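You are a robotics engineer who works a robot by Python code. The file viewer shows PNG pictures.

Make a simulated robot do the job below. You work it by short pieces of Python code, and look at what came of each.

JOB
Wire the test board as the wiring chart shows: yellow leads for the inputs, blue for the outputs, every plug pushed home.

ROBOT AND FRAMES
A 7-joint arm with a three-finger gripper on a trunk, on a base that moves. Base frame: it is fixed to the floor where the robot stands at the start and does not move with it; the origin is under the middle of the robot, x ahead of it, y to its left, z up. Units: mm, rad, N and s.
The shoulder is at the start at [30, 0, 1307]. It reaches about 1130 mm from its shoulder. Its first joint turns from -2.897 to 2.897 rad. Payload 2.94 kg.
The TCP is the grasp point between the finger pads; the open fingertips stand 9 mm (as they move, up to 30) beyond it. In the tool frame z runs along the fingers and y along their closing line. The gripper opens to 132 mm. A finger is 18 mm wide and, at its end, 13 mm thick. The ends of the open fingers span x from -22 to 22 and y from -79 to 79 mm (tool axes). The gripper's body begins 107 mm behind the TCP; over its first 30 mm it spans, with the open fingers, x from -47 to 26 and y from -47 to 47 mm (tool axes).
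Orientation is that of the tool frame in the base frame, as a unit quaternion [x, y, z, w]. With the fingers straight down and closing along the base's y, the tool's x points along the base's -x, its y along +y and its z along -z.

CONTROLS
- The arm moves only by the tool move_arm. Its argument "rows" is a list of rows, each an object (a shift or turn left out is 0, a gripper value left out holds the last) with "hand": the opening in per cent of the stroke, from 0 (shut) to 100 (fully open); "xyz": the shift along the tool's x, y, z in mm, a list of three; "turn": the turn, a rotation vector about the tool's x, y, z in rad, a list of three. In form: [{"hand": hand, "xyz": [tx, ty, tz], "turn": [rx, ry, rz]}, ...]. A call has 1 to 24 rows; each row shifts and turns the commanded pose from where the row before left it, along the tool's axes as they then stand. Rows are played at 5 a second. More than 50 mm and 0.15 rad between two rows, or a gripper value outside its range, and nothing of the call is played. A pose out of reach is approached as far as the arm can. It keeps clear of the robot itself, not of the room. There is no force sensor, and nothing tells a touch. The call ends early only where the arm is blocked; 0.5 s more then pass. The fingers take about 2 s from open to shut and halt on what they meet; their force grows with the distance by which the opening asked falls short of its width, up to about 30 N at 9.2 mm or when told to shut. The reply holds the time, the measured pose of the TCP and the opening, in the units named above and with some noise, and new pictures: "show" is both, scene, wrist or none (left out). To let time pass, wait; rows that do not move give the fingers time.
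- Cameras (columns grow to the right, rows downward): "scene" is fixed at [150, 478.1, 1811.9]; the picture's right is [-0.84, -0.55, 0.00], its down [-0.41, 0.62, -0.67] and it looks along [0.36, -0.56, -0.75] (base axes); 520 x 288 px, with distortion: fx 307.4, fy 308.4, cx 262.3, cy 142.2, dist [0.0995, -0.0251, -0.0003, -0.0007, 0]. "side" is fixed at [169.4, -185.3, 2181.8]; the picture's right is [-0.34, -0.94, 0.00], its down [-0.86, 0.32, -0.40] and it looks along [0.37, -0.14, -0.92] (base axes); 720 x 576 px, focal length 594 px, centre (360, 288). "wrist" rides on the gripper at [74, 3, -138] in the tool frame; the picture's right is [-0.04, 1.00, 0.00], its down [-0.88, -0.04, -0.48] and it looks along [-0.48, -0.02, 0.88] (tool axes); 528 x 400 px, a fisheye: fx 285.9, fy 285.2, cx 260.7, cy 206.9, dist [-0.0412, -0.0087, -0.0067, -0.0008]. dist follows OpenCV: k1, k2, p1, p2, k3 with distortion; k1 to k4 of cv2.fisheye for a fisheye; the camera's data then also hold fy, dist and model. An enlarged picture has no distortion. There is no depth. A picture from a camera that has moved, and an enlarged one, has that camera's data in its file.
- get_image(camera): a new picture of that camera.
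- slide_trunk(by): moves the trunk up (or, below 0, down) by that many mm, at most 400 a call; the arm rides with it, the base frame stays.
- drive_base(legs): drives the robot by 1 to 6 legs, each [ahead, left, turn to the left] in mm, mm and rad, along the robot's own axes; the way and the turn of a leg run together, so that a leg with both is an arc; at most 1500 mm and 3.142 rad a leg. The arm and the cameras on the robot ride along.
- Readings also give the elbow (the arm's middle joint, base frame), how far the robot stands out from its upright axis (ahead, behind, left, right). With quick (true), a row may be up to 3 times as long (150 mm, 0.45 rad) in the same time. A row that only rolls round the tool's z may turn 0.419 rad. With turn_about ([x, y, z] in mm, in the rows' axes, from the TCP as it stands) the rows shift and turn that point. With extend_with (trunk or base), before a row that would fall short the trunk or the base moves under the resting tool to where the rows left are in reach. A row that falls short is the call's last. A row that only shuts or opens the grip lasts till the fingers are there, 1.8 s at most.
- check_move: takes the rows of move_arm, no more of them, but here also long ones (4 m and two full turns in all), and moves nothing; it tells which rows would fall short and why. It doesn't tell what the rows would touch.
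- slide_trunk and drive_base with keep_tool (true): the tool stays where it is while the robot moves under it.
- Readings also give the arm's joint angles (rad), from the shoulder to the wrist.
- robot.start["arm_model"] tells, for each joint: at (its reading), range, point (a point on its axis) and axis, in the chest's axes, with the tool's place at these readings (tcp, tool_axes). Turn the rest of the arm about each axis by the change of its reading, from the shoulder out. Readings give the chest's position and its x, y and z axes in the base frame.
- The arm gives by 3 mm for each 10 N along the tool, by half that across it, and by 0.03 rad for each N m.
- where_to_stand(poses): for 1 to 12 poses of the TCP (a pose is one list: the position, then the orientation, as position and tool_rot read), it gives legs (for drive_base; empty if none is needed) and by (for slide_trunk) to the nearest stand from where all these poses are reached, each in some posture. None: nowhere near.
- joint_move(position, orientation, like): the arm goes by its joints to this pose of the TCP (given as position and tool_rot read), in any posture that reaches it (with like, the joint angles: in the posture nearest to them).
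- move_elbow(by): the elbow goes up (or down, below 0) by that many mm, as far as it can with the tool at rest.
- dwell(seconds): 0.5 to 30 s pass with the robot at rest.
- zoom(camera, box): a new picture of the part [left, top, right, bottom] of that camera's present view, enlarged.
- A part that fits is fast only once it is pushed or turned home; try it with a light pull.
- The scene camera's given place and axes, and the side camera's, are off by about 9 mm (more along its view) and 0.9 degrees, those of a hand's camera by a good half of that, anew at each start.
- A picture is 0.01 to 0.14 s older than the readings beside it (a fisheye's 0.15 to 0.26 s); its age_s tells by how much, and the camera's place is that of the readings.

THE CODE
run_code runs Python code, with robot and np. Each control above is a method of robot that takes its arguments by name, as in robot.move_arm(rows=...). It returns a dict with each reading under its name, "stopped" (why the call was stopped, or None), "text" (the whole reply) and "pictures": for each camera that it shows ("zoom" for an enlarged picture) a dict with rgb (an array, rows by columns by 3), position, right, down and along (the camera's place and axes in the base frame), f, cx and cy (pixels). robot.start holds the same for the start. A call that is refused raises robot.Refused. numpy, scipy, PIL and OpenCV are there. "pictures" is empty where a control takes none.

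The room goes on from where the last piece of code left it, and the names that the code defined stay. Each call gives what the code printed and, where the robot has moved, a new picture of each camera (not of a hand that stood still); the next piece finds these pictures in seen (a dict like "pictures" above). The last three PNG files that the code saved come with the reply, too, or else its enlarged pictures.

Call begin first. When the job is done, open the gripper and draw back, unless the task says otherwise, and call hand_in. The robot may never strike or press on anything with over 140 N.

Request:
begin()

```text
The code runs in /workdir/runs/start0.
clock: 0.0
position: [186.9, -339.7, 1125.1]
tool_rot: [0.0, 1.0, 0.0, -0.001]
opening: 131.8
joint angles: [1.14, -0.101, 0.534, 2.121, 0.0, 0.586, -1.14]
elbow: [70.4, -98.5, 1715.9]
trunk travel left (down, up): [-371.0, 169.0]
robot x, y, heading: [-4.5, 1.3, -0.001]
stands out: [270.0, 270.0, 272.0, 428.0]
chest position: [2.1, -1.9, 1305.4]
chest axes: [[1.0, 0.0, -0.0015], [0.0, 1.0, 0.0013], [0.0015, -0.0013, 1.0]]
at 0 s; pictures: scene, wrist, side
```

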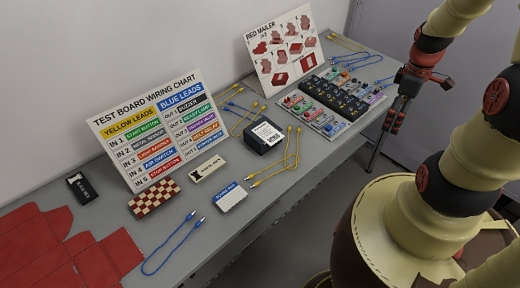

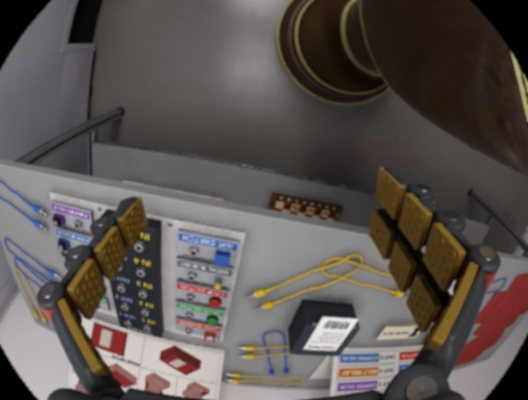

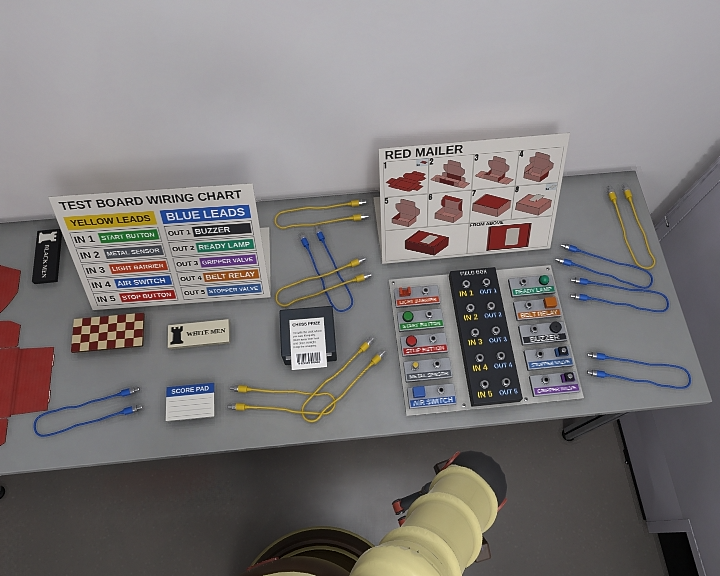

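```python
print(robot.start.keys())
for k,v in robot.start.items():
    if k not in('pictures',): print(k, v)
for k,v in robot.start['pictures'].items():
    print(k,{a:b for a,b in v.items() if a!='rgb'})
from PIL import Image
def save(p,n): Image.fromarray(p['rgb']).save(n)
z=robot.zoom(camera='side',box=[40,170,280,330]); print(z['text']); save(z['pictures']['zoom'],'a.png')
z=robot.zoom(camera='side',box=[380,250,600,426]); save(z['pictures']['zoom'],'b.png')
print({a:b for a,b in z['pictures']['zoom'].items() if a!='rgb'}, z['pictures']['zoom']['rgb'].shape)
z=robot.zoom(camera='side',box=[520,170,720,410]); save(z['pictures']['zoom'],'c.png')
```

```text
dict_keys(['stopped', 'text', 'clock', 'position', 'tool_rot', 'opening', 'joint angles', 'elbow', 'trunk travel left (down, up)', 'robot x, y, heading', 'stands out', 'chest position', 'chest axes', 'pictures', 'arm_model'])
stopped None
text clock: 0.0
position: [186.9, -339.7, 1125.1]
tool_rot: [0.0, 1.0, 0.0, -0.001]
opening: 131.8
joint angles: [1.14, -0.101, 0.534, 2.121, 0.0, 0.586, -1.14]
elbow: [70.4, -98.5, 1715.9]
trunk travel left (down, up): [-371.0, 169.0]
robot x, y, heading: [-4.5, 1.3, -0.001]
stands out: [270.0, 270.0, 272.0, 428.0]
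chest position: [2.1, -1.9, 1305.4]
chest axes: [[1.0, 0.0, -0.0015], [0.0, 1.0, 0.0013], [0.0015, -0.0013, 1.0]]
clock 0.0
position [186.9, -339.7, 1125.1]
tool_rot [0.0, 1.0, 0.0, -0.001]
opening 131.8
joint angles [1.14, -0.101, 0.534, 2.121, 0.0, 0.586, -1.14]
elbow [70.4, -98.5, 1715.9]
trunk travel left (down, up) [-371.0, 169.0]
robot x, y, heading [-4.5, 1.3, -0.001]
stands out [270.0, 270.0, 272.0, 428.0]
chest position [2.1, -1.9, 1305.4]
chest axes [[1.0, 0.0, -0.0015], [0.0, 1.0, 0.0013], [0.0015, -0.0013, 1.0]]
arm_model {'at': [1.13953, -0.10158, 0.53425, 2.12145, 0.0007, 0.58713, -1.14022], 'range': [[-2.86234, 2.86234], [-1.46608, 2.05949], [-0.45379, 1.65806], [0.03491, 2.56563], [-2.86234, 2.86234], [-2.00713, 2.00713], [-3.00197, 3.00197]], 'point': [[28.3, 1.4, -176.9], [28.0, 1.6, 1.1], [18.2, 22.5, 223.5], [72.8, -96.7, 409.3], [118.0, -194.7, 322.6], [183.4, -336.4, 89.3], [183.6, -336.5, 19.3]], 'axis': [[0.0015, -0.0013, -1.0], [0.9084, 0.418, 0.0009], [0.9084, 0.418, 0.0009], [0.9084, 0.418, 0.0009], [0.233, -0.5047, -0.8313], [0.9087, 0.4175, 0.0012], [0.0021, -0.0015, -1.0]], 'slides': [False, False, False, False, False, False, False], 'tcp': [184.0, -336.8, -178.7], 'tool_axes': [[-1.0, -0.0001, -0.0021], [-0.0001, 1.0, -0.0015], [0.0021, -0.0015, -1.0]]}
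scene {'position': array([ 150. ,  478.1, 1811.9]), 'right': array([-0.838 , -0.5456,  0.    ]), 'down': array([-0.4069,  0.625 , -0.6662]), 'along': array([ 0.3635, -0.5583, -0.7458]), 'f': 307.4, 'cx': 262.3, 'cy': 142.2, 'fy': 308.4, 'dist': array([ 0.0995, -0.0251, -0.0003, -0.0007,  0.    ]), 'model': 'radial', 'age_s': 0.093}
wrist {'position': array([ 115.3, -336.4, 1261.8]), 'right': array([0.0428, 0.9991, 0.0016]), 'down': array([ 0.879 , -0.0385,  0.4754]), 'along': array([ 0.475 , -0.019 , -0.8798]), 'f': 285.9, 'cx': 260.7, 'cy': 206.9, 'fy': 285.2, 'dist': array([-0.0412, -0.0087, -0.0067, -0.0008]), 'model': 'fisheye', 'age_s': 0.209}
side {'position': array([ 169.4, -185.3, 2181.8]), 'right': array([-0.3437, -0.9391,  0.    ]), 'down': array([-0.8621,  0.3155, -0.3965]), 'along': array([ 0.3724, -0.1363, -0.918 ]), 'f': 594.5, 'cx': 360.0, 'cy': 288.0, 'age_s': 0.095}
3.00 times; it has an f, cx and cy of its own
{'position': array([ 169.4, -185.3, 2181.8]), 'right': array([-0.3437, -0.9391,  0.    ]), 'down': array([-0.8621,  0.3155, -0.3965]), 'along': array([ 0.3724, -0.1363, -0.918 ]), 'f': 1945.8, 'cx': -65.5, 'cy': 124.4, 'age_s': 0.095} (576, 720, 3)
at 0 s; pictures: a.png, b.png, c.png
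```

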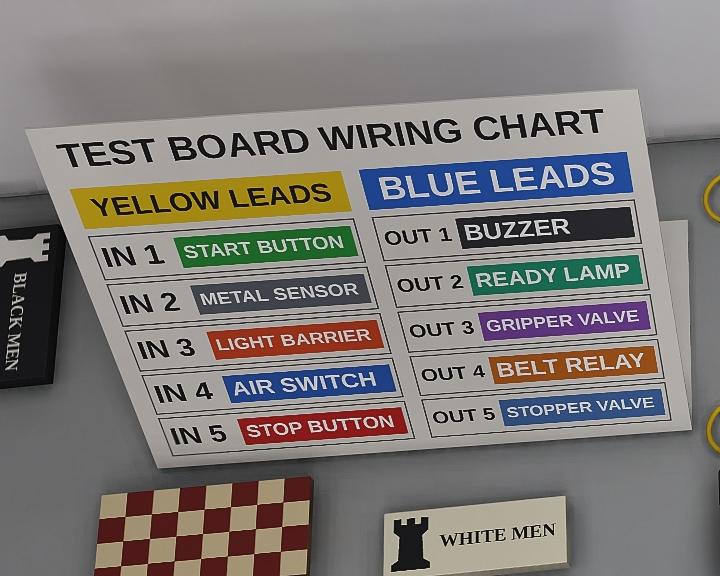

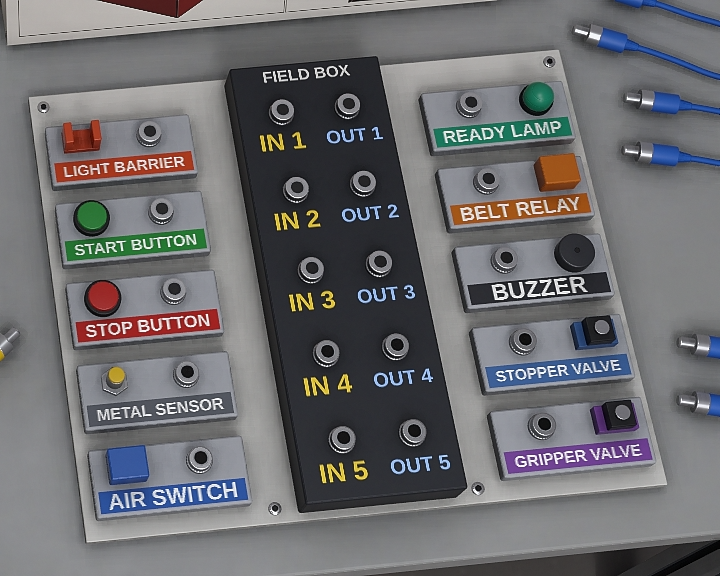

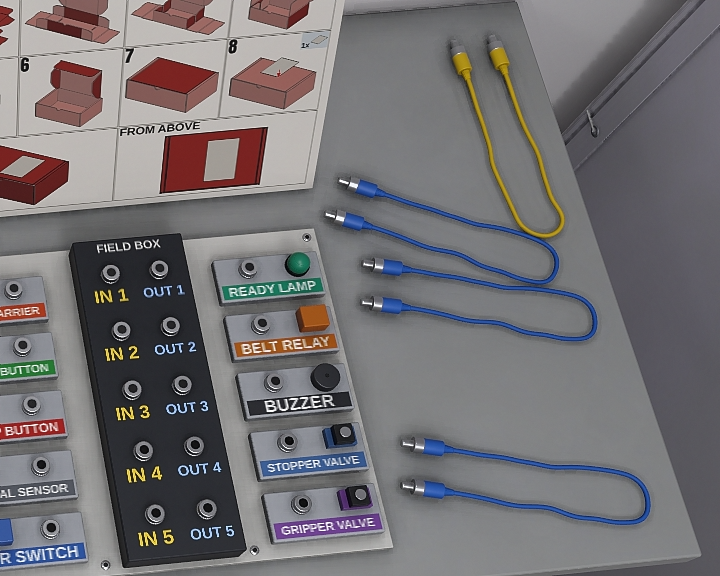

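```python
z=robot.zoom(camera='side',box=[210,180,410,440]); save(z['pictures']['zoom'],'a.png')
z=robot.zoom(camera='side',box=[550,320,670,416]); save(z['pictures']['zoom'],'b.png')
z=robot.zoom(camera='scene',box=[260,40,400,150]); save(z['pictures']['zoom'],'c.png')
```

```text
at 0 s; pictures: a.png, b.png, c.png
```

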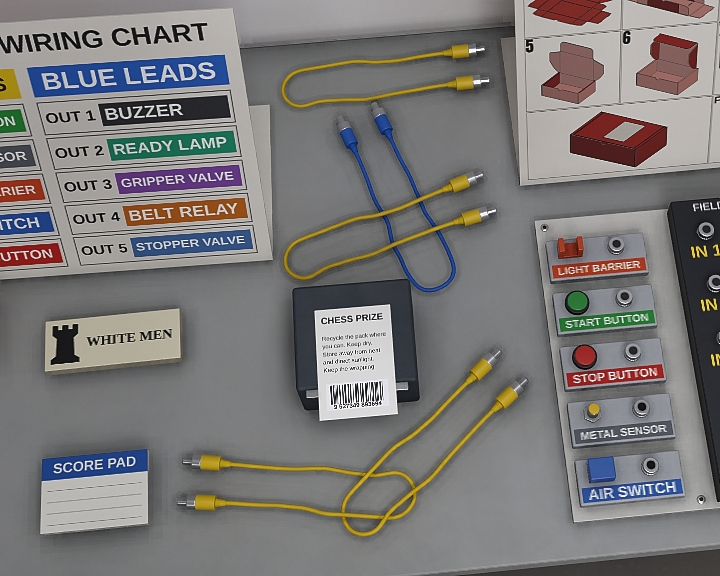

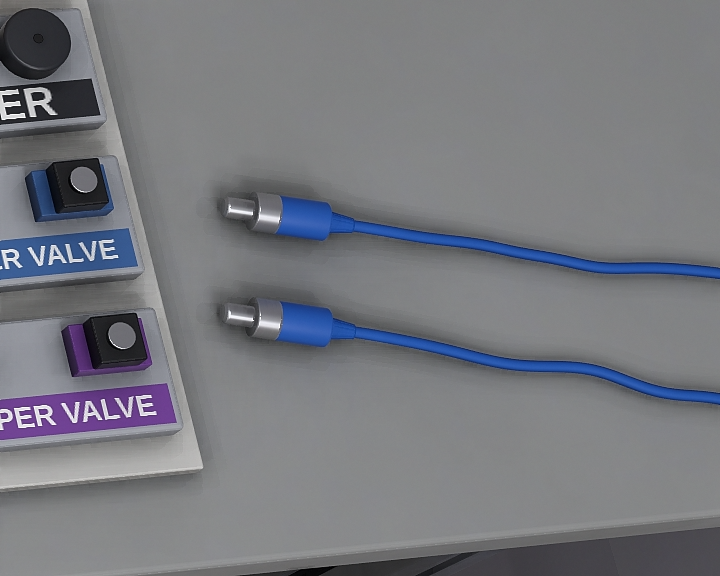

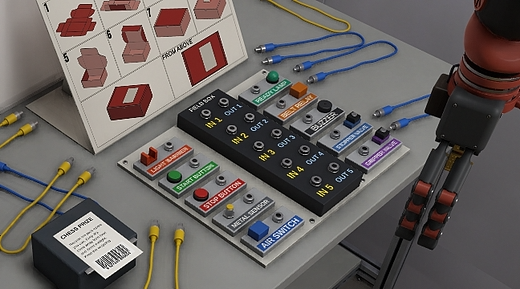

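```python
import time, cv2, pickle
from scipy.spatial.transform import Rotation as Rot
from scipy.optimize import least_squares
np.set_printoptions(precision=2,suppress=True,linewidth=160)
def camR(p): 
    M=np.array([p['right'],p['down'],p['along']],float).T
    u,s,vt=np.linalg.svd(M); return u@vt
def ray_c(p,uv):
    uv=np.array(uv,float).reshape(-1,1,2)
    K=np.array([[p['f'],0,p['cx']],[0,p.get('fy',p['f']),p['cy']],[0,0,1]])
    m=p.get('model')
    if m=='fisheye': n=cv2.fisheye.undistortPoints(uv,K,np.array(p['dist']))
    elif m=='radial': n=cv2.undistortPoints(uv,K,np.array(p['dist']))
    else: n=cv2.undistortPoints(uv,K,None)
    n=n.reshape(-1,2); d=np.c_[n,np.ones(len(n))]
    return d/np.linalg.norm(d,axis=1,keepdims=True)
def ray(p,uv):
    return np.array(p['position'],float),(camR(p)@ray_c(p,uv).T).T
def onz(p,uv,z):
    o,d=ray(p,uv); t=(z-o[2])/d[:,2]; return (o+d*t[:,None]).squeeze()
def tri(obs):
    A=np.zeros((3,3));b=np.zeros(3);L=[]
    for p,uv in obs:
        o,d=ray(p,uv);d=d[0];M=np.eye(3)-np.outer(d,d);A+=M;b+=M@o;L.append((M,o))
    X=np.linalg.solve(A,b)
    return X,[float(np.linalg.norm(M@(X-o))) for M,o in L]
zs=robot.zoom(camera='side',box=[380,250,600,426])['pictures']['zoom']
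zc=z['pictures']['zoom']
for n,a,b in [('in1',(282,111),(207,110)),('out1',(348,105),(224,101)),('in5',(342,438),(317,181)),('out5',(413,432),(335,170)),('air',(200,458),(279,216)),('screw',(42,106),(124,163))]:
    print(n,tri([(zs,a),(zc,b)]))
for i in range(5):
    r=robot.get_image(camera='wrist'); print(r.keys() if i==0 else '', r['text'], r['pictures']['wrist']['position'])
```

```text
in1 (array([ 598.26, -601.53,  937.93]), [1.7788997034278293, 1.7788997034276435])
out1 (array([ 588.61, -649.23,  931.26]), [2.0041854277288045, 2.004185427728851])
in5 (array([ 372.27, -545.87,  927.41]), [3.3574732723026197, 3.357473272302712])
out5 (array([ 359.94, -593.07,  922.23]), [4.109529971927832, 4.109529971927969])
air (array([ 395.18, -456.84,  909.99]), [3.3714691194007536, 3.3714691194006625])
screw (array([ 678.24, -456.72,  885.77]), [3.478958844269967, 3.4789588442699353])
dict_keys(['stopped', 'text', 'taken', 'pictures']) taken [ 115.3 -336.4 1261.8]
 taken [ 115.3 -336.4 1261.8]
 taken [ 115.3 -336.4 1261.8]
 taken [ 115.3 -336.4 1261.8]
 taken [ 115.3 -336.4 1261.8]
at 0 s; pictures: 008_zoom.png
```

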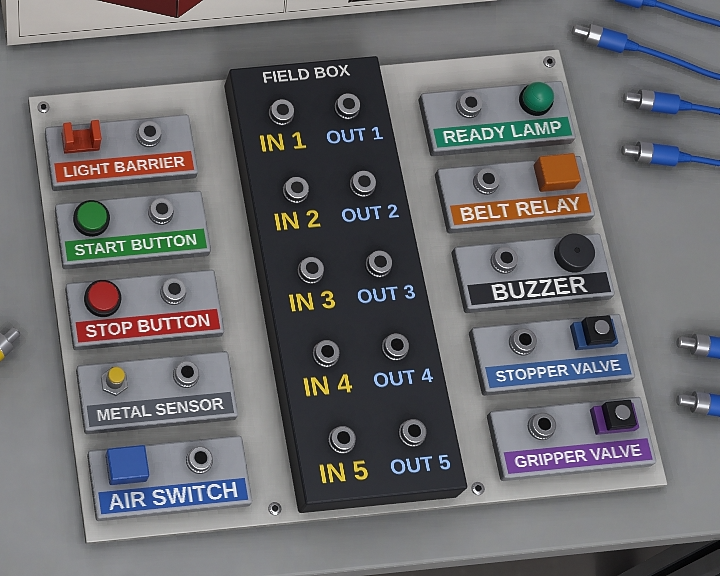

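```python
S={}
def upd(r):
    if 'position' in r:
        S['p']=np.array(r['position'],float); S['R']=Rot.from_quat(r['tool_rot']).as_matrix(); S['o']=r['opening']; S['q']=np.array(r['joint angles']); S['r']=r
    if r.get('stopped'): print('STOPPED:',r['stopped'])
    return r
upd(robot.start)
for i in range(6):
    r=upd(robot.dwell(seconds=0.5)); print(r['position'],r['tool_rot'],r['opening'],r['joint angles'],r['robot x, y, heading'],r['chest position'])
z=robot.zoom(camera='scene',box=[350,50,460,190]); save(z['pictures']['zoom'],'a.png')
r=upd(robot.move_arm(rows=[{'hand':13}],show='both')); print(r['text'])
z=robot.zoom(camera='scene',box=[350,50,460,190]); save(z['pictures']['zoom'],'b.png')
z=robot.zoom(camera='wrist',box=[160,120,360,400]); save(z['pictures']['zoom'],'c.png')
print({a:b for a,b in z['pictures']['zoom'].items() if a!='rgb'}, z['pictures']['zoom']['rgb'].shape)
```

```text
[186.7, -339.5, 1125.3] [0.0, 1.0, 0.0, -0.001] 131.8 [1.14, -0.101, 0.534, 2.121, 0.0, 0.588, -1.14] [-4.5, 1.3, -0.001] [2.1, -1.8, 1305.4]
[186.6, -340.0, 1125.0] [0.0, 1.0, 0.0, -0.001] 131.8 [1.14, -0.101, 0.534, 2.121, 0.0, 0.588, -1.14] [-4.5, 1.3, -0.001] [2.1, -1.9, 1305.4]
[186.6, -340.1, 1125.0] [0.0, 1.0, 0.0, -0.001] 131.8 [1.14, -0.099, 0.534, 2.121, 0.0, 0.588, -1.14] [-4.5, 1.3, -0.001] [2.1, -2.0, 1305.4]
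[186.6, -340.1, 1125.0] [0.0, 1.0, 0.0, -0.001] 131.8 [1.14, -0.099, 0.534, 2.121, 0.0, 0.588, -1.14] [-4.5, 1.3, -0.001] [2.1, -2.0, 1305.4]
[186.6, -340.1, 1125.0] [0.0, 1.0, 0.0, -0.001] 131.8 [1.14, -0.099, 0.534, 2.121, 0.0, 0.588, -1.14] [-4.5, 1.3, -0.001] [2.1, -2.0, 1305.4]
[186.6, -340.1, 1125.0] [0.0, 1.0, 0.0, -0.001] 131.8 [1.14, -0.099, 0.534, 2.121, 0.0, 0.588, -1.14] [-4.5, 1.3, -0.001] [2.1, -2.0, 1305.4]
clock: 5.7
position: [187.0, -338.5, 1127.2]
tool_rot: [0.0, 1.0, 0.0, -0.002]
opening: 16.8
joint angles: [1.14, -0.106, 0.532, 2.124, -0.003, 0.593, -1.136]
elbow: [76.2, -96.3, 1718.1]
joints allow a turn about the tool's z of: [4.014, -1.745]
trunk travel left (down, up): [-371.0, 169.0]
robot x, y, heading: [-4.5, 1.3, -0.001]
stands out: [270.0, 270.0, 272.0, 404.0]
chest position: [2.0, -1.8, 1305.4]
chest axes: [[1.0, 0.0, -0.0014], [0.0, 1.0, 0.0011], [0.0014, -0.0011, 1.0]]
{'position': array([ 114.3, -336.3, 1265.6]), 'right': array([ 0.04,  1.  , -0.  ]), 'down': array([ 0.88, -0.04,  0.47]), 'along': array([ 0.47, -0.02, -0.88]), 'f': 431.7, 'cx': 265.4, 'cy': 143.4, 'age_s': 0.231} (528, 528, 3)
at 6 s; pictures: scene, wrist, side, a.png, b.png, c.png
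```

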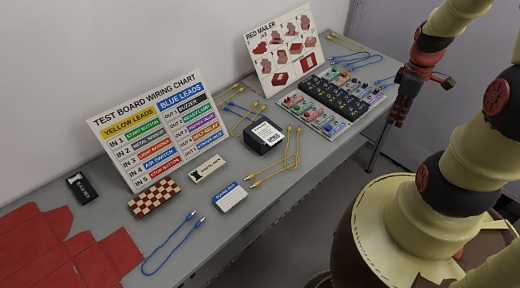

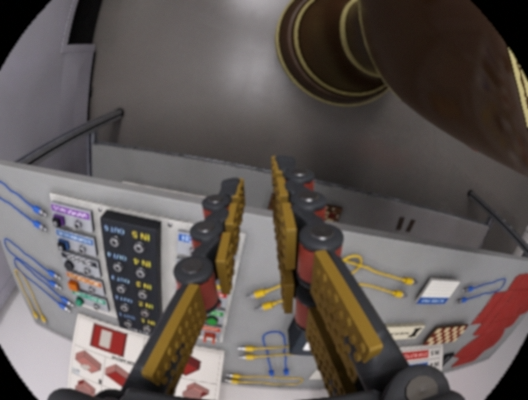

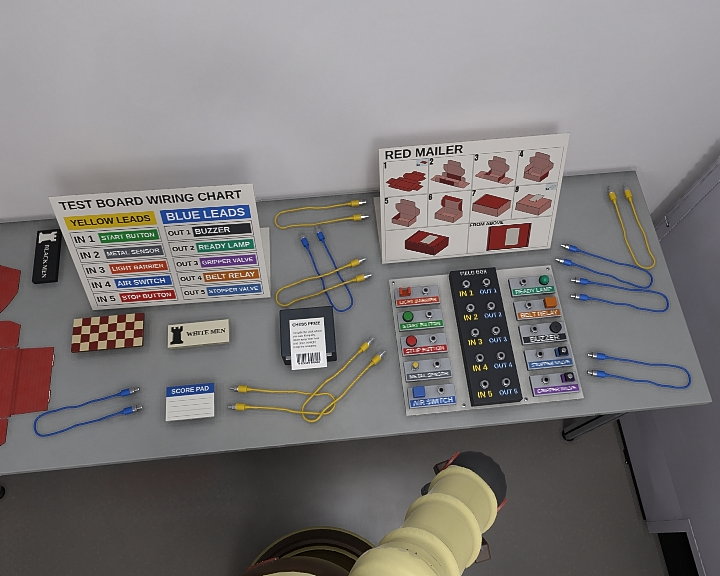

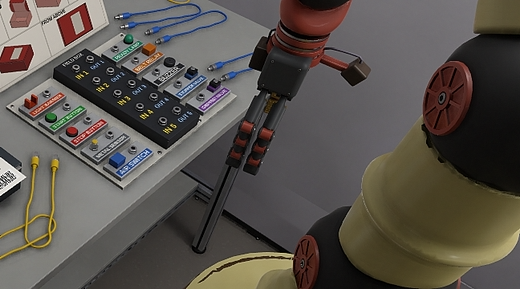

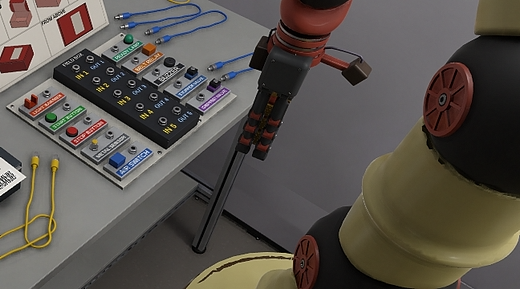

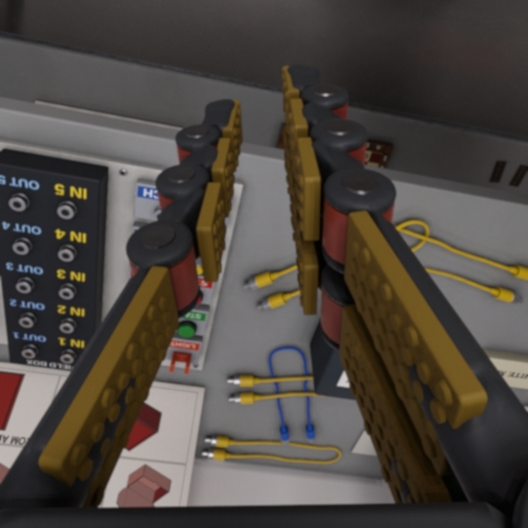

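```python
def Rz(a): return Rot.from_euler('z',a,degrees=True).as_matrix()
def Ry(a): return Rot.from_euler('y',a,degrees=True).as_matrix()
def Rx(a): return Rot.from_euler('x',a,degrees=True).as_matrix()
R0=np.diag([-1.,1,-1])
def ori(yaw,tilt=0,roll=0):
    # camera side of the tool faces azimuth yaw+180; tilt>0: fingers point toward azimuth yaw (camera goes under); tilt<0: camera on top
    return Rz(yaw)@Ry(-tilt)@R0@Rx(roll)
def mkrows(p0,Ra,p1,Rb,step=45,astep=0.13,hand=None,n=None):
    rv=Rot.from_matrix(Ra.T@Rb).as_rotvec(); d=np.array(p1,float)-p0
    n=n or max(1,int(np.ceil(np.linalg.norm(d)/step)),int(np.ceil(np.linalg.norm(rv)/astep)))
    rows=[];R=Ra
    for i in range(n):
        row={'xyz':[float(v) for v in R.T@d/n],'turn':[float(v) for v in rv/n]}
        if hand is not None: row['hand']=float(hand)
        rows.append(row); R=R@Rot.from_rotvec(rv/n).as_matrix()
    return rows
def play(rows,**kw):
    for i in range(0,len(rows),24):
        r=upd(robot.move_arm(rows=rows[i:i+24],**kw))
        if r.get('stopped'): break
    return r
def err(p,R): return np.array(p)-S['p'], np.degrees(Rot.from_matrix(R@S['R'].T).as_rotvec())
def goto(p,R=None,step=45,astep=0.13,hand=None,quiet=False,**kw):
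    R=S['R'] if R is None else R
    r=play(mkrows(S['p'],S['R'],p,R,step,astep,hand),**kw)
    if not quiet: print('at',S['p'],'err',*err(p,R),'open',S['o'],'q',S['q'])
    return r
def chk(p,R):
    rows=mkrows(S['p'],S['R'],p,R,n=12)
    return robot.check_move(rows=rows)['text']
print(chk([420,-540,1130],ori(-14)))
goto([300,-450,1180],ori(-14),hand=100)
goto([420,-540,1130],ori(-14))
goto([420,-540,1130],ori(-14))
print(S['r']['text'])
```

```text
every row is in reach
at [ 296.6 -453.  1181.2] err [ 3.4  3.  -1.2] [-0.1   0.13  0.14] open 132.0 q [ 1.04  0.14  0.41  1.75  0.01  0.83 -0.8 ]
at [ 423.5 -538.7 1127.3] err [-3.5 -1.3  2.7] [-0.37 -0.19  0.14] open 132.0 q [ 0.94  0.51  0.34  1.36  0.    0.92 -0.7 ]
at [ 418.9 -539.5 1129.8] err [ 1.1 -0.5  0.2] [ 0.38  0.3  -0.33] open 132.0 q [ 0.95  0.5   0.35  1.38  0.    0.9  -0.71]
clock: 9.6
position: [418.9, -539.5, 1129.8]
tool_rot: [0.119, 0.993, -0.003, 0.003]
opening: 132.0
joint angles: [0.948, 0.501, 0.347, 1.377, 0.002, 0.902, -0.71]
elbow: [205.5, -245.5, 1619.5]
joints allow a turn about the tool's z of: [3.665, -2.269]
trunk travel left (down, up): [-371.0, 169.0]
robot x, y, heading: [-4.5, 1.3, -0.001]
stands out: [481.0, 270.0, 270.0, 626.0]
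chest position: [4.8, -4.1, 1305.4]
chest axes: [[1.0, 0.0, -0.0035], [0.0, 1.0, 0.0034], [0.0035, -0.0034, 1.0]]
at 10 s; pictures: scene, wrist, side
```

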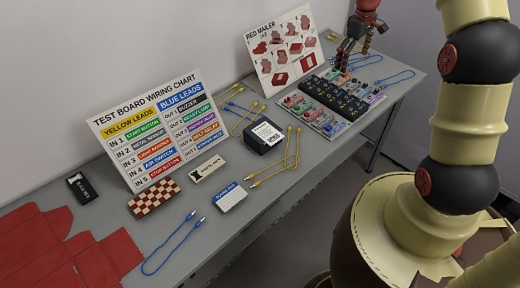

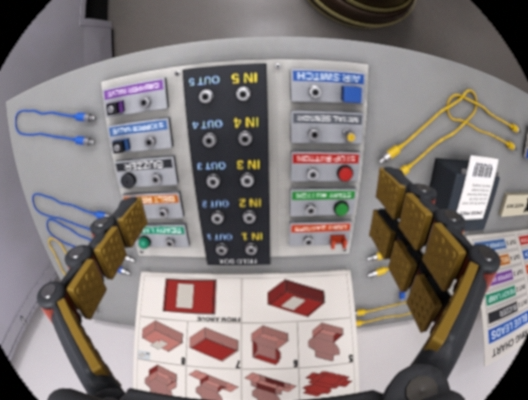

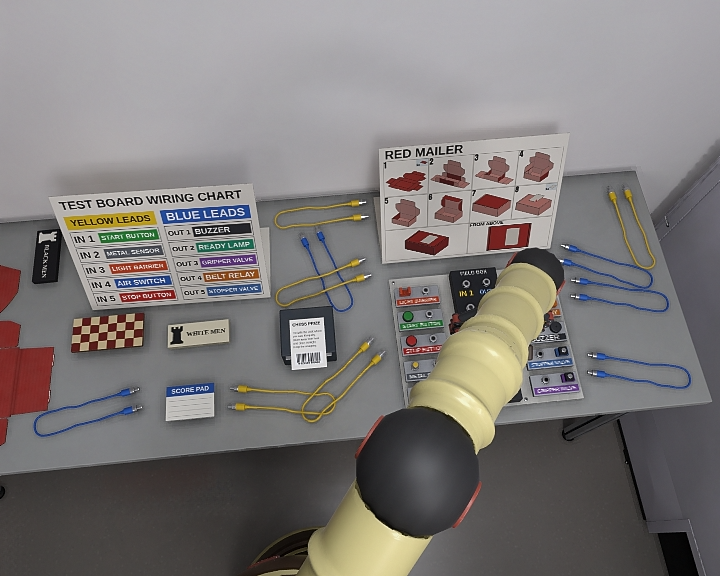

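```python
def zoom(cam,box): 
    return robot.zoom(camera=cam,box=[int(round(b)) for b in box])['pictures']['zoom']
def info(p): print({a:(np.round(b,4).tolist() if a!='model' else b) for a,b in p.items() if a!='rgb'},p['rgb'].shape)
a=zoom('wrist',[130,60,340,270]); info(a); save(a,'a.png')
b=zoom('wrist',[190,70,270,150]); info(b); save(b,'b.png')
c=zoom('wrist',[50,90,130,170]); info(c); save(c,'c.png')
info(seen['wrist'])
```

```text
{'position': [348.0, -518.1, 1266.5], 'right': [0.2786, 0.9604, -0.0057], 'down': [0.8415, -0.2413, 0.4833], 'along': [0.4629, -0.1396, -0.8754], 'f': 595.9, 'cx': 336.7, 'cy': 380.2, 'age_s': 0.206} (528, 528, 3)
{'position': [348.0, -518.1, 1266.5], 'right': [0.2786, 0.9604, -0.0057], 'down': [0.8415, -0.2413, 0.4833], 'along': [0.4629, -0.1396, -0.8754], 'f': 1555.8, 'cx': 453.0, 'cy': 842.8, 'age_s': 0.206} (528, 528, 3)
{'position': [348.0, -518.1, 1266.5], 'right': [0.2786, 0.9604, -0.0057], 'down': [0.8415, -0.2413, 0.4833], 'along': [0.4629, -0.1396, -0.8754], 'f': 953.3, 'cx': 1005.1, 'cy': 610.8, 'age_s': 0.206} (528, 528, 3)
{'position': [348.0, -518.1, 1266.5], 'right': [0.2786, 0.9604, -0.0057], 'down': [0.8415, -0.2413, 0.4833], 'along': [0.4629, -0.1396, -0.8754], 'f': 285.9, 'cx': 260.7, 'cy': 206.9, 'fy': 285.2, 'dist': [-0.0412, -0.0087, -0.0067, -0.0008], 'model': 'fisheye', 'age_s': 0.206} (400, 528, 3)
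at 10 s; pictures: a.png, b.png, c.png
```

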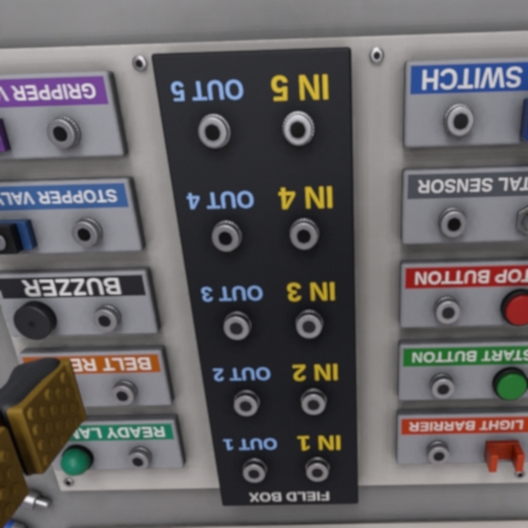

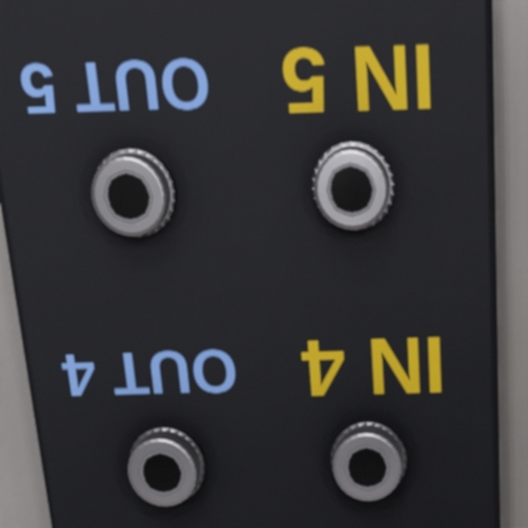

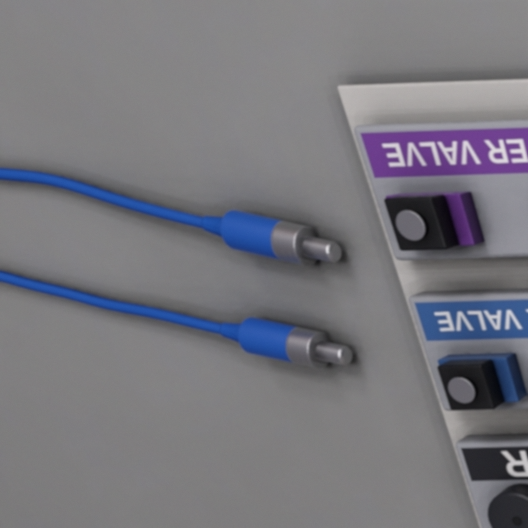

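```python
sd=robot.start['pictures']['side']; sc=robot.start['pictures']['scene']
for n,a,b in [('mail BL',(381,263),(267,98)),('mail TL',(379,148),(243,36)),('mail TR',(569,134),(309,2)),('mail BR',(552,247),(324,62)),
  ('chart TL',(49,197),(85,121)),('chart TR',(253,184),(198,68)),('chart BR',(270,297),(229,137)),('chart BL',(93,310),(135,194)),('tableFR',(711,402),(427,73))]:
    print(n,tri([(sd,a),(sc,b)]))
for n,uv in [('table front',(0,475)),('table front',(400,437)),('table front',(711,402)),('table back R',(636,171)),('table back L',(0,223)),
             ('board FL',(406,415)),('board FR',(584,398)),('board BL',(389,279)),('board BR',(551,265))]:
    print(n,onz(sd,uv,880))
def proj(p,X):
    X=np.atleast_2d(np.array(X,float)); c=(X-np.array(p['position']))@camR(p)
    K=np.array([[p['f'],0,p['cx']],[0,p.get('fy',p['f']),p['cy']],[0,0,1]]); m=p.get('model')
    if m=='fisheye': uv=cv2.fisheye.projectPoints(c.reshape(-1,1,3),np.zeros(3),np.zeros(3),K,np.array(p['dist']))[0]
    else: uv=cv2.projectPoints(c.reshape(-1,1,3),np.zeros(3),np.zeros(3),K,np.array(p['dist']) if m=='radial' else None)[0]
    return uv.reshape(-1,2).squeeze()
SN=['in1','in2','in3','in4','in5','out1','out2','out3','out4','out5','light','start','stop','metal','air','ready','belt','buzzer','stopper','gripper']
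uvs=[(282,111),(296,188),(311,268),(326,352),(342,438),(348,105),(363,182),(379,262),(396,345),(413,432),(149,132),(161,210),(174,290),(187,373),(200,458),(470,102),(487,179),(505,258),(524,340),(543,425)]
a=zoom('wrist',[130,60,340,270])
uvw=[(317,469),(313,402),(309,324),(304,234),(298,128),(254,470),(245,404),(236,326),(226,236),(213,131),(438,453),(442,386),(447,310),(453,222),(459,120),(139,459),(124,392),(106,318),(87,233),(62,132)]
SK={}
for n,u,w in zip(SN,uvs,uvw):
    SK[n]=onz(a,w,925 if n[:2] in('in','ou') else 907); print(n,SK[n],onz(zs,u,SK[n][2]))
```

```text
mail BL (array([ 730.76, -446.66,  895.5 ]), [4.186280401603347, 4.1862804016030735])
mail TL (array([ 884.4 , -492.99, 1129.41]), [4.561826256129329, 4.561826256129245])
mail TR (array([ 771.94, -881.13, 1146.86]), [0.23404682499315388, 0.23404682499324597])
mail BR (array([ 636.37, -856.62,  885.72]), [0.09885097952946495, 0.09885097952944663])
chart TL (array([1006.01,  189.23, 1122.42]), [7.3926363177120615, 7.39263631771235])
chart TR (array([ 891.88, -214.09, 1128.64]), [3.0773299420120055, 3.0773299420119864])
chart BR (array([ 744.23, -171.67,  876.05]), [6.071027231857224, 6.071027231857375])
chart BL (array([851.06, 225.45, 881.93]), [7.3877164527104515, 7.387716452710409])
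tableFR (array([ 174.  , -991.39,  910.4 ]), [0.7082975429460846, 0.7082975429460646])
table front [555.57 478.39 880.  ]
table front [ 339.81 -339.35  880.  ]
table front [  174.83 -1010.65   880.  ]
table back R [  762.17 -1168.43   880.  ]
table back L [1173.66  406.88  880.  ]
board FL [ 379.22 -369.07  880.  ]
board FR [ 278.87 -752.23  880.  ]
board BL [ 695.63 -452.04  880.  ]
board BR [ 595.28 -834.56  880.  ]
in1 [ 594.2  -606.21  925.  ] [ 604.59 -605.71  925.  ]
in2 [ 540.18 -592.39  925.  ] [ 547.86 -590.89  925.  ]
in3 [ 485.43 -577.97  925.  ] [ 490.81 -576.31  925.  ]
in4 [ 430.86 -563.82  925.  ] [ 433.15 -561.05  925.  ]
in5 [ 376.02 -549.66  925.  ] [ 376.06 -546.38  925.  ]
out1 [ 582.68 -649.78  925.  ] [ 592.8  -651.41  925.  ]
out2 [ 529.12 -636.68  925.  ] [ 535.96 -636.45  925.  ]
out3 [ 474.13 -622.17  925.  ] [ 478.8 -621.7  925. ]
out4 [ 419.46 -607.51  925.  ] [ 421.45 -607.18  925.  ]
out5 [ 364.84 -593.61  925.  ] [ 363.65 -591.99  925.  ]
light [ 617.64 -520.62  907.  ] [ 628.44 -516.04  907.  ]
start [ 562.56 -506.62  907.  ] [ 570.65 -501.08  907.  ]
stop [ 507.95 -492.42  907.  ] [ 513.23 -486.7   907.  ]
metal [ 453.12 -478.04  907.  ] [ 455.81 -471.98  907.  ]
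air [ 398.43 -464.24  907.  ] [ 399.12 -457.24  907.  ]
ready [ 561.89 -735.71  907.  ] [ 570.93 -741.25  907.  ]
belt [ 506.17 -720.83  907.  ] [ 513.22 -725.99  907.  ]
buzzer [ 451.97 -707.32  907.  ] [ 455.88 -711.22  907.  ]
stopper [ 398.07 -692.83  907.  ] [ 398.31 -696.62  907.  ]
gripper [ 342.61 -679.34  907.  ] [ 340.86 -681.57  907.  ]
at 10 s; pictures: 033_zoom.png
```

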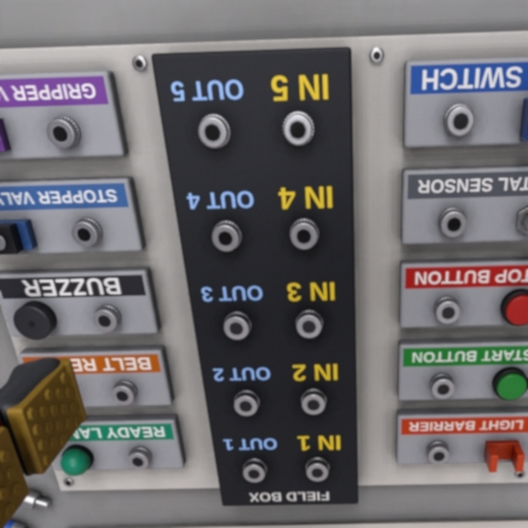

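```python
def wimg(): return robot.get_image(camera='wrist')['pictures']['wrist']
def zoom_at(X,half=44,w=None,cam='wrist'):
    w=w or robot.get_image(camera=cam)['pictures'][cam]
    u,v=proj(w,X); H,W=w['rgb'].shape[:2]
    return zoom(cam,[max(0,u-half),max(0,v-half),min(W,u+half),min(H,v+half)])
def find_hole(p,X,rad=9):
    uv=proj(p,X); H,W=p['rgb'].shape[:2]
    th=np.linspace(0,2*np.pi,24,endpoint=False)
    ring=lambda r: proj(p,X+r*np.c_[np.cos(th),np.sin(th),0*th])
    area=cv2.contourArea(ring(4.5).astype(np.float32)); big=ring(rad+6)
    x0,y0=np.floor(big.min(0)).astype(int); x1,y1=np.ceil(big.max(0)).astype(int)
    x0=max(x0,0);y0=max(y0,0);x1=min(x1,W);y1=min(y1,H)
    if x1-x0<8 or y1-y0<8: return None
    g=cv2.GaussianBlur(p['rgb'][y0:y1,x0:x1].astype(np.float32).mean(2),(0,0),0.7)
    best=None
    for t in (55,45,65):
        n,lab,st,cen=cv2.connectedComponentsWithStats((g<t).astype(np.uint8))
        for i in range(1,n):
            x,y,w,h,ar=st[i]
            if x==0 or y==0 or x+w>=g.shape[1] or y+h>=g.shape[0] or not(0.6*area<ar<1.4*area): continue
            cnt=max(cv2.findContours((lab==i).astype(np.uint8),cv2.RETR_EXTERNAL,cv2.CHAIN_APPROX_NONE)[0],key=len)
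            if cv2.contourArea(cnt)<0.93*cv2.contourArea(cv2.convexHull(cnt)): continue
            c=cen[i]+[x0,y0]; d=np.linalg.norm(c-uv)
            if d<np.linalg.norm(ring(rad)-uv,axis=1).max() and (best is None or d<best[0]): best=(d,c,ar/area)
        if best: break
    return best
OBS=[]
def meta(p): return {a:b for a,b in p.items() if a!='rgb'}
def collect(vid):
    w=wimg(); got=[]; todo=[n for n in SN if 30<proj(w,SK[n])[0]<498 and 20<proj(w,SK[n])[1]<370]
    while todo:
        n=todo[0]; p=zoom_at(SK[n],55,w); H,W=p['rgb'].shape[:2]
        for m in list(todo):
            u,v=proj(p,SK[m])
            if m==n or (45<u<W-45 and 45<v<H-45):
                todo.remove(m); b=find_hole(p,SK[m])
                if b: OBS.append((vid,m,meta(p),b[1])); got.append(m)
    print(vid,len(got),S['p'])
t=time.time(); collect(0); print(time.time()-t)
C=np.array([470,-595,915.])
def view(yaw,tilt,dist,roll=0,off=(0,0,0)):
    R=ori(yaw,tilt,roll); al=R@np.array([-0.42,0,0.907]); cam=C+np.array(off)-al*dist
    return cam-R@np.array([74,3,-138.]),R
for i,v in enumerate([(-14,-25,320),(-59,-25,320),(-104,-25,320),(-104,0,330),(-59,15,360),(-14,20,380),(31,0,330),(31,-25,320),(76,-25,320),(76,0,330)]):
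    p,R=view(*v); print(v,p,robot.where_to_stand(poses=[list(p)+list(Rot.from_matrix(R).as_quat())])['text'].replace('\n',' '))
```

```text
0 20 [ 418.9 -539.5 1129.8]
16.53930377960205
(-14, -25, 320) [ 478.59 -600.23 1078.5 ] legs: [[150.0, -75.0, 0.0]] by: 0.0
(-59, -25, 320) [ 472.37 -604.77 1078.5 ] legs: [[75.0, -150.0, 0.0]] by: 0.0
(-104, -25, 320) [ 464.77 -603.59 1078.5 ] legs: [[75.0, -150.0, 0.0]] by: 0.0
(-104, 0, 330) [ 482.72 -531.59 1076.31] legs: [] by: 0.0
(-59, 15, 360) [ 403.89 -490.8  1077.12] legs: [] by: 0.0
(-14, 20, 380) [ 322.64 -561.35 1079.92] legs: [] by: 0.0
(31, 0, 330) [ 416.17 -630.84 1076.31] legs: [[0.0, -75.0, 0.0]] by: 0.0
(31, -25, 320) [ 479.77 -592.63 1078.5 ] legs: [[75.0, -75.0, 0.0]] by: 0.0
(76, -25, 320) [ 475.23 -586.41 1078.5 ] legs: [] by: 0.0
(76, 0, 330) [ 457.28 -658.41 1076.31] legs: [[75.0, -75.0, 0.0]] by: 0.0
at 10 s; pictures: scene, wrist, side, 041_zoom.png, 042_zoom.png, 043_zoom.png
```

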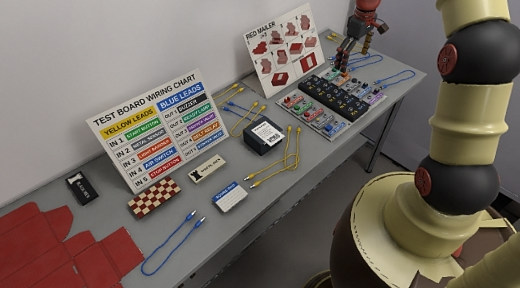

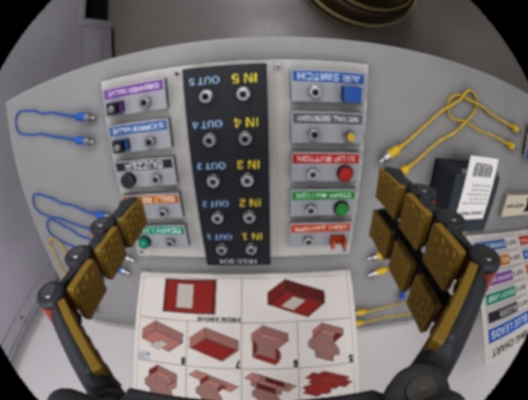

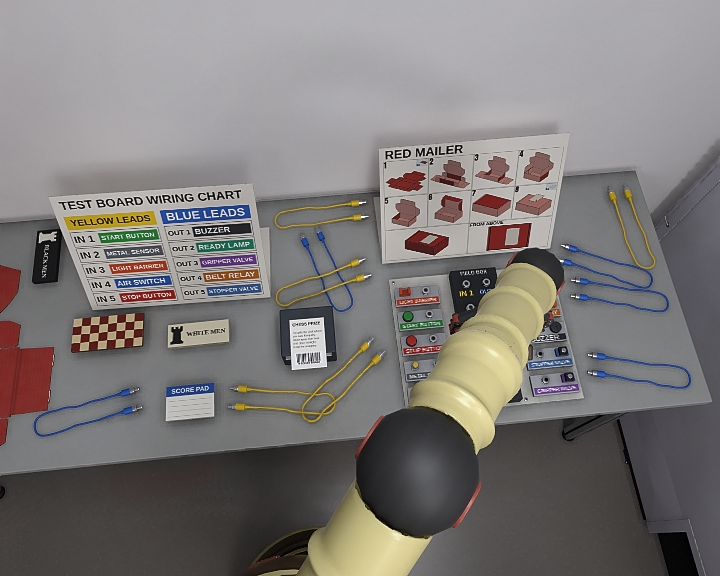

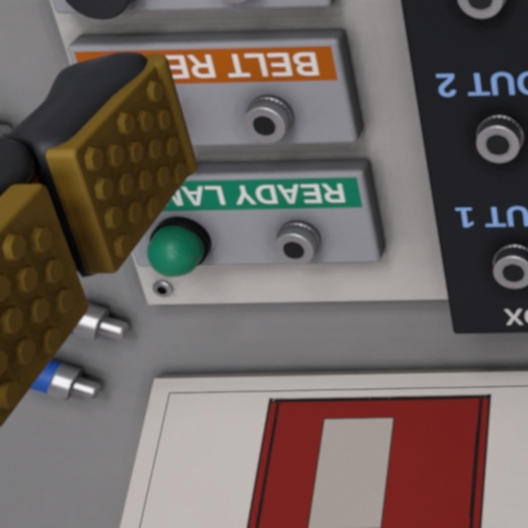

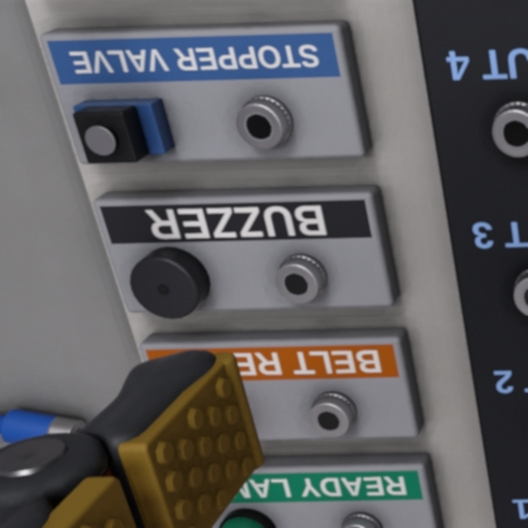

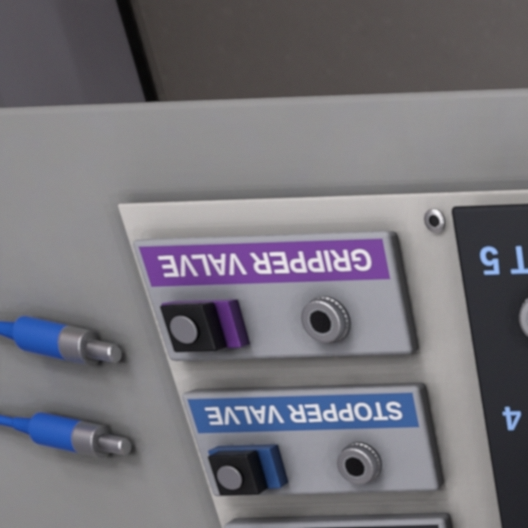

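```python
r=upd(robot.drive_base(legs=[[-60,-360,0]],keep_tool=True)); print(r['text']); info(r['pictures']['scene'])
for i,v in enumerate([(-14,-25,320),(-59,-25,320),(-104,-25,320),(-104,0,330),(-59,15,360),(-14,20,380),(31,0,330),(31,-25,320),(76,-25,320),(76,0,330)]):
    p,R=view(*v); print(v,p,robot.where_to_stand(poses=[list(p)+list(Rot.from_matrix(R).as_quat())])['text'].replace('\n',' '))
```

```text
clock: 17.3
position: [421.2, -537.5, 1130.2]
tool_rot: [0.117, 0.993, -0.004, 0.003]
opening: 132.0
joint angles: [0.377, 0.091, 0.503, 1.855, -0.009, 0.681, -0.133]
elbow: [140.0, -425.9, 1691.1]
trunk travel left (down, up): [-371.0, 169.0]
robot x, y, heading: [-59.5, -361.3, 0.002]
stands out: [541.0, 276.0, 273.0, 270.0]
chest position: [-53.2, -361.9, 1306.7]
chest axes: [[1.0, 0.0046, -0.0038], [-0.0046, 1.0, 0.0006], [0.0038, -0.0006, 1.0]]
{'position': [150.0, 478.1, 1811.9], 'right': [-0.838, -0.5456, 0.0], 'down': [-0.4069, 0.625, -0.6662], 'along': [0.3635, -0.5583, -0.7458], 'f': 307.4, 'cx': 262.3, 'cy': 142.2, 'fy': 308.4, 'dist': [0.0995, -0.0251, -0.0003, -0.0007, 0.0], 'model': 'radial', 'age_s': 0.08} (288, 520, 3)
(-14, -25, 320) [ 478.59 -600.23 1078.5 ] legs: [] by: 0.0
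(-59, -25, 320) [ 472.37 -604.77 1078.5 ] legs: [] by: 0.0
(-104, -25, 320) [ 464.77 -603.59 1078.5 ] legs: [] by: 0.0
(-104, 0, 330) [ 482.72 -531.59 1076.31] legs: [] by: 0.0
(-59, 15, 360) [ 403.89 -490.8  1077.12] legs: [] by: 0.0
(-14, 20, 380) [ 322.64 -561.35 1079.92] legs: [] by: 0.0
(31, 0, 330) [ 416.17 -630.84 1076.31] legs: [] by: 0.0
(31, -25, 320) [ 479.77 -592.63 1078.5 ] legs: [] by: 0.0
(76, -25, 320) [ 475.23 -586.41 1078.5 ] legs: [] by: 0.0
(76, 0, 330) [ 457.28 -658.41 1076.31] legs: [] by: 0.0
at 17 s; pictures: scene, wrist, side
```

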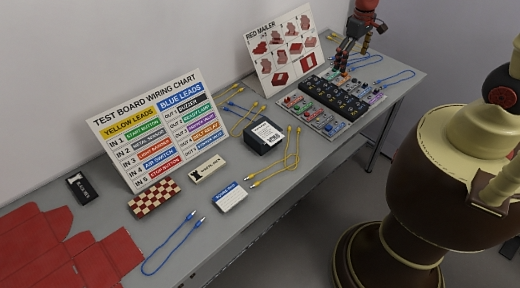

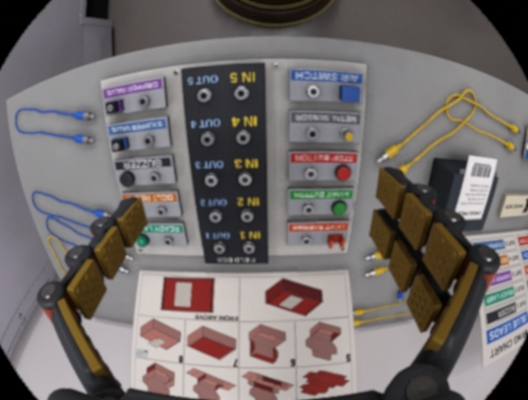

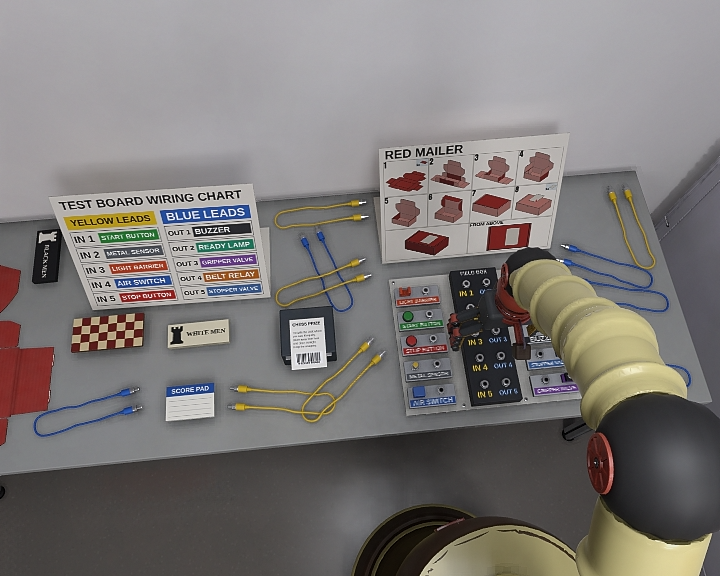

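```python
def tiny(): Image.new('RGB',(8,8)).save('x.png')
t=time.time()
collect(1)
for i,v in enumerate([(-14,-25,320),(-59,-25,320),(-104,-25,320),(-104,0,330)]):
    p,R=view(*v); goto(p,R); upd(robot.dwell(seconds=0.5)); collect(i+2)
print(time.time()-t); tiny()
```

```text
1 20 [ 421.2 -537.5 1130.2]
at [ 480.3 -601.5 1075.3] err [-1.71  1.27  3.2 ] [0.1  0.08 0.22] open 132.0 q [ 0.41  0.62  0.36  1.35 -0.07  1.23 -0.13]
2 0 [ 479.9 -601.5 1075.6]
at [ 472.6 -604.  1081. ] err [-0.23 -0.77 -2.5 ] [ 0.03 -0.22 -0.24] open 132.0 q [0.55 0.57 0.38 1.4  0.21 1.18 0.36]
3 0 [ 469.7 -603.5 1081.3]
at [ 464.5 -604.8 1078.6] err [ 0.27  1.21 -0.1 ] [-0.09  0.08  0.32] open 132.0 q [0.66 0.42 0.46 1.59 0.52 0.92 0.8 ]
4 0 [ 464.4 -604.9 1078.6]
at [ 484.9 -530.8 1077.9] err [-2.18 -0.79 -1.59] [ 0.48 -0.06 -0.19] open 132.0 q [ 0.32  0.3   0.46  1.73 -0.01  0.64  1.5 ]
5 0 [ 484.8 -530.8 1077.9]
91.58104634284973
at 27 s; pictures: scene, wrist, side, x.png
```

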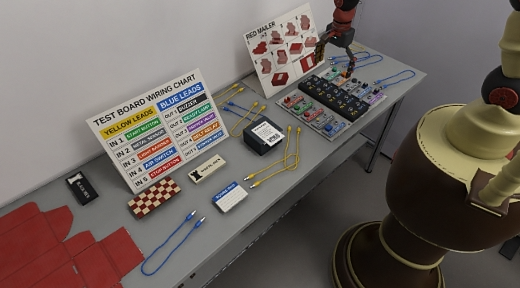

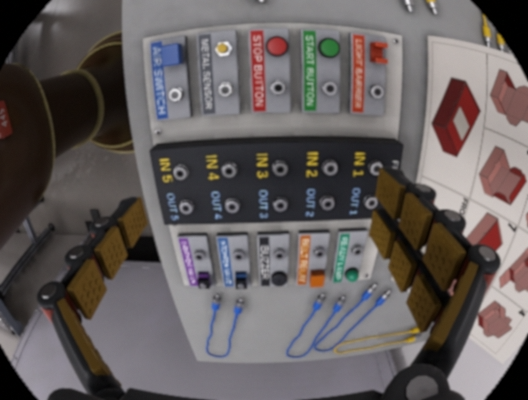

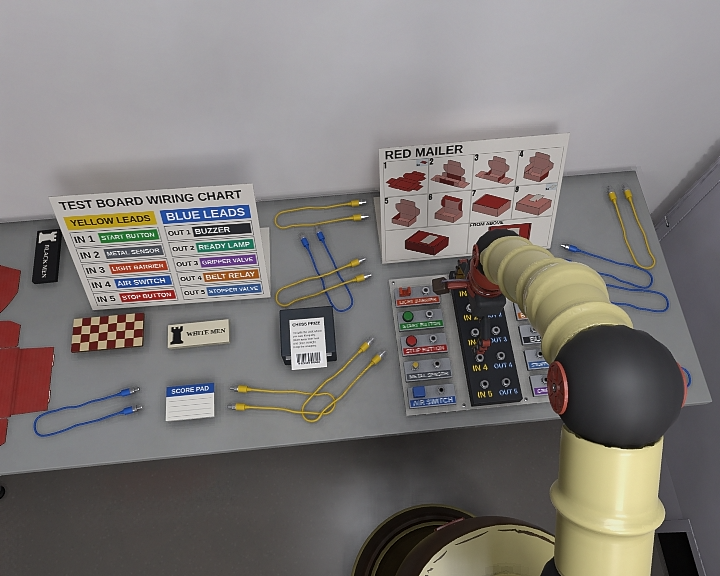

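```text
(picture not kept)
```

```python
for i,v in enumerate([(-59,15,360),(-14,20,380),(31,0,330),(31,-25,320),(76,-25,320),(76,0,330)]):
    p,R=view(*v); goto(p,R); upd(robot.dwell(seconds=0.5)); collect(i+6)
tiny()
```

```text
at [ 402.2 -488.7 1076.7] err [ 1.69 -2.1   0.42] [-0.13  0.52 -0.09] open 132.0 q [ 0.18  0.01  0.63  2.02 -0.59  0.35  1.4 ]
6 18 [ 404.4 -490.7 1075.2]
at [ 323.6 -560.5 1078.5] err [-0.96 -0.85  1.42] [-0.02 -0.05 -0.01] open 132.0 q [ 0.61  0.24  0.09  2.54 -1.13 -0.14  0.79]
7 5 [ 323.1 -560.8 1078.8]
at [ 375.  -601.4 1078.6] err [ 41.17 -29.44  -2.29] [-1.48  8.8  18.75] open 132.0 q [ 0.6   0.51 -0.2   2.39 -2.86 -0.33  2.07]
8 19 [ 376.8 -603.  1078.6]
at [ 376.7 -602.6 1078.8] err [103.07   9.97  -0.3 ] [-10.72  32.14  17.95] open 132.0 q [ 0.59  0.51 -0.2   2.39 -2.86 -0.33  2.08]
9 19 [ 376.7 -602.8 1078.7]
at [ 376.8 -602.6 1076.9] err [98.43 16.19  1.6 ] [-23.51  26.54  61.05] open 132.0 q [ 0.59  0.51 -0.2   2.39 -2.86 -0.33  2.06]
10 7 [ 376.7 -602.6 1076.9]
at [ 380.5 -604.4 1077.4] err [ 76.78 -54.01  -1.09] [-5.24  7.49 59.73] open 132.0 q [ 0.6   0.52 -0.2   2.37 -2.85 -0.35  1.99]
11 19 [ 380.6 -604.7 1077.3]
at 37 s; pictures: scene, wrist, side, x.png
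```

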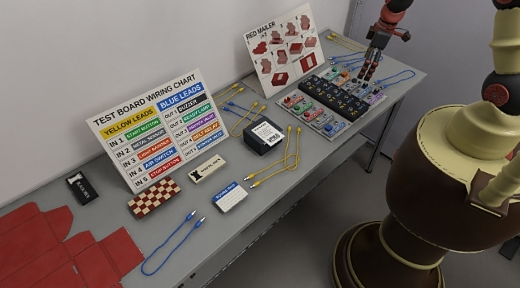

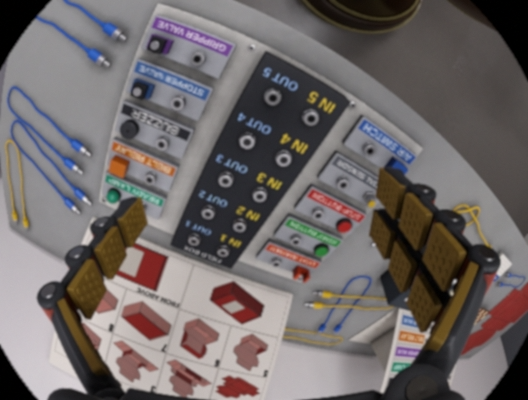

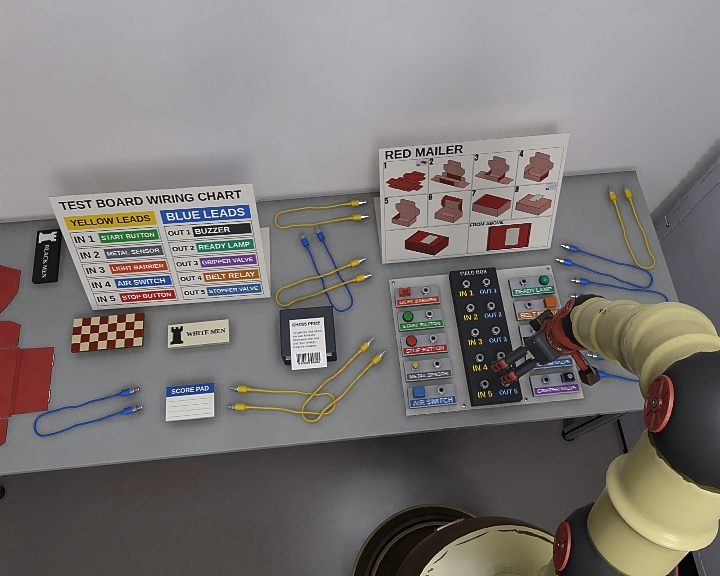

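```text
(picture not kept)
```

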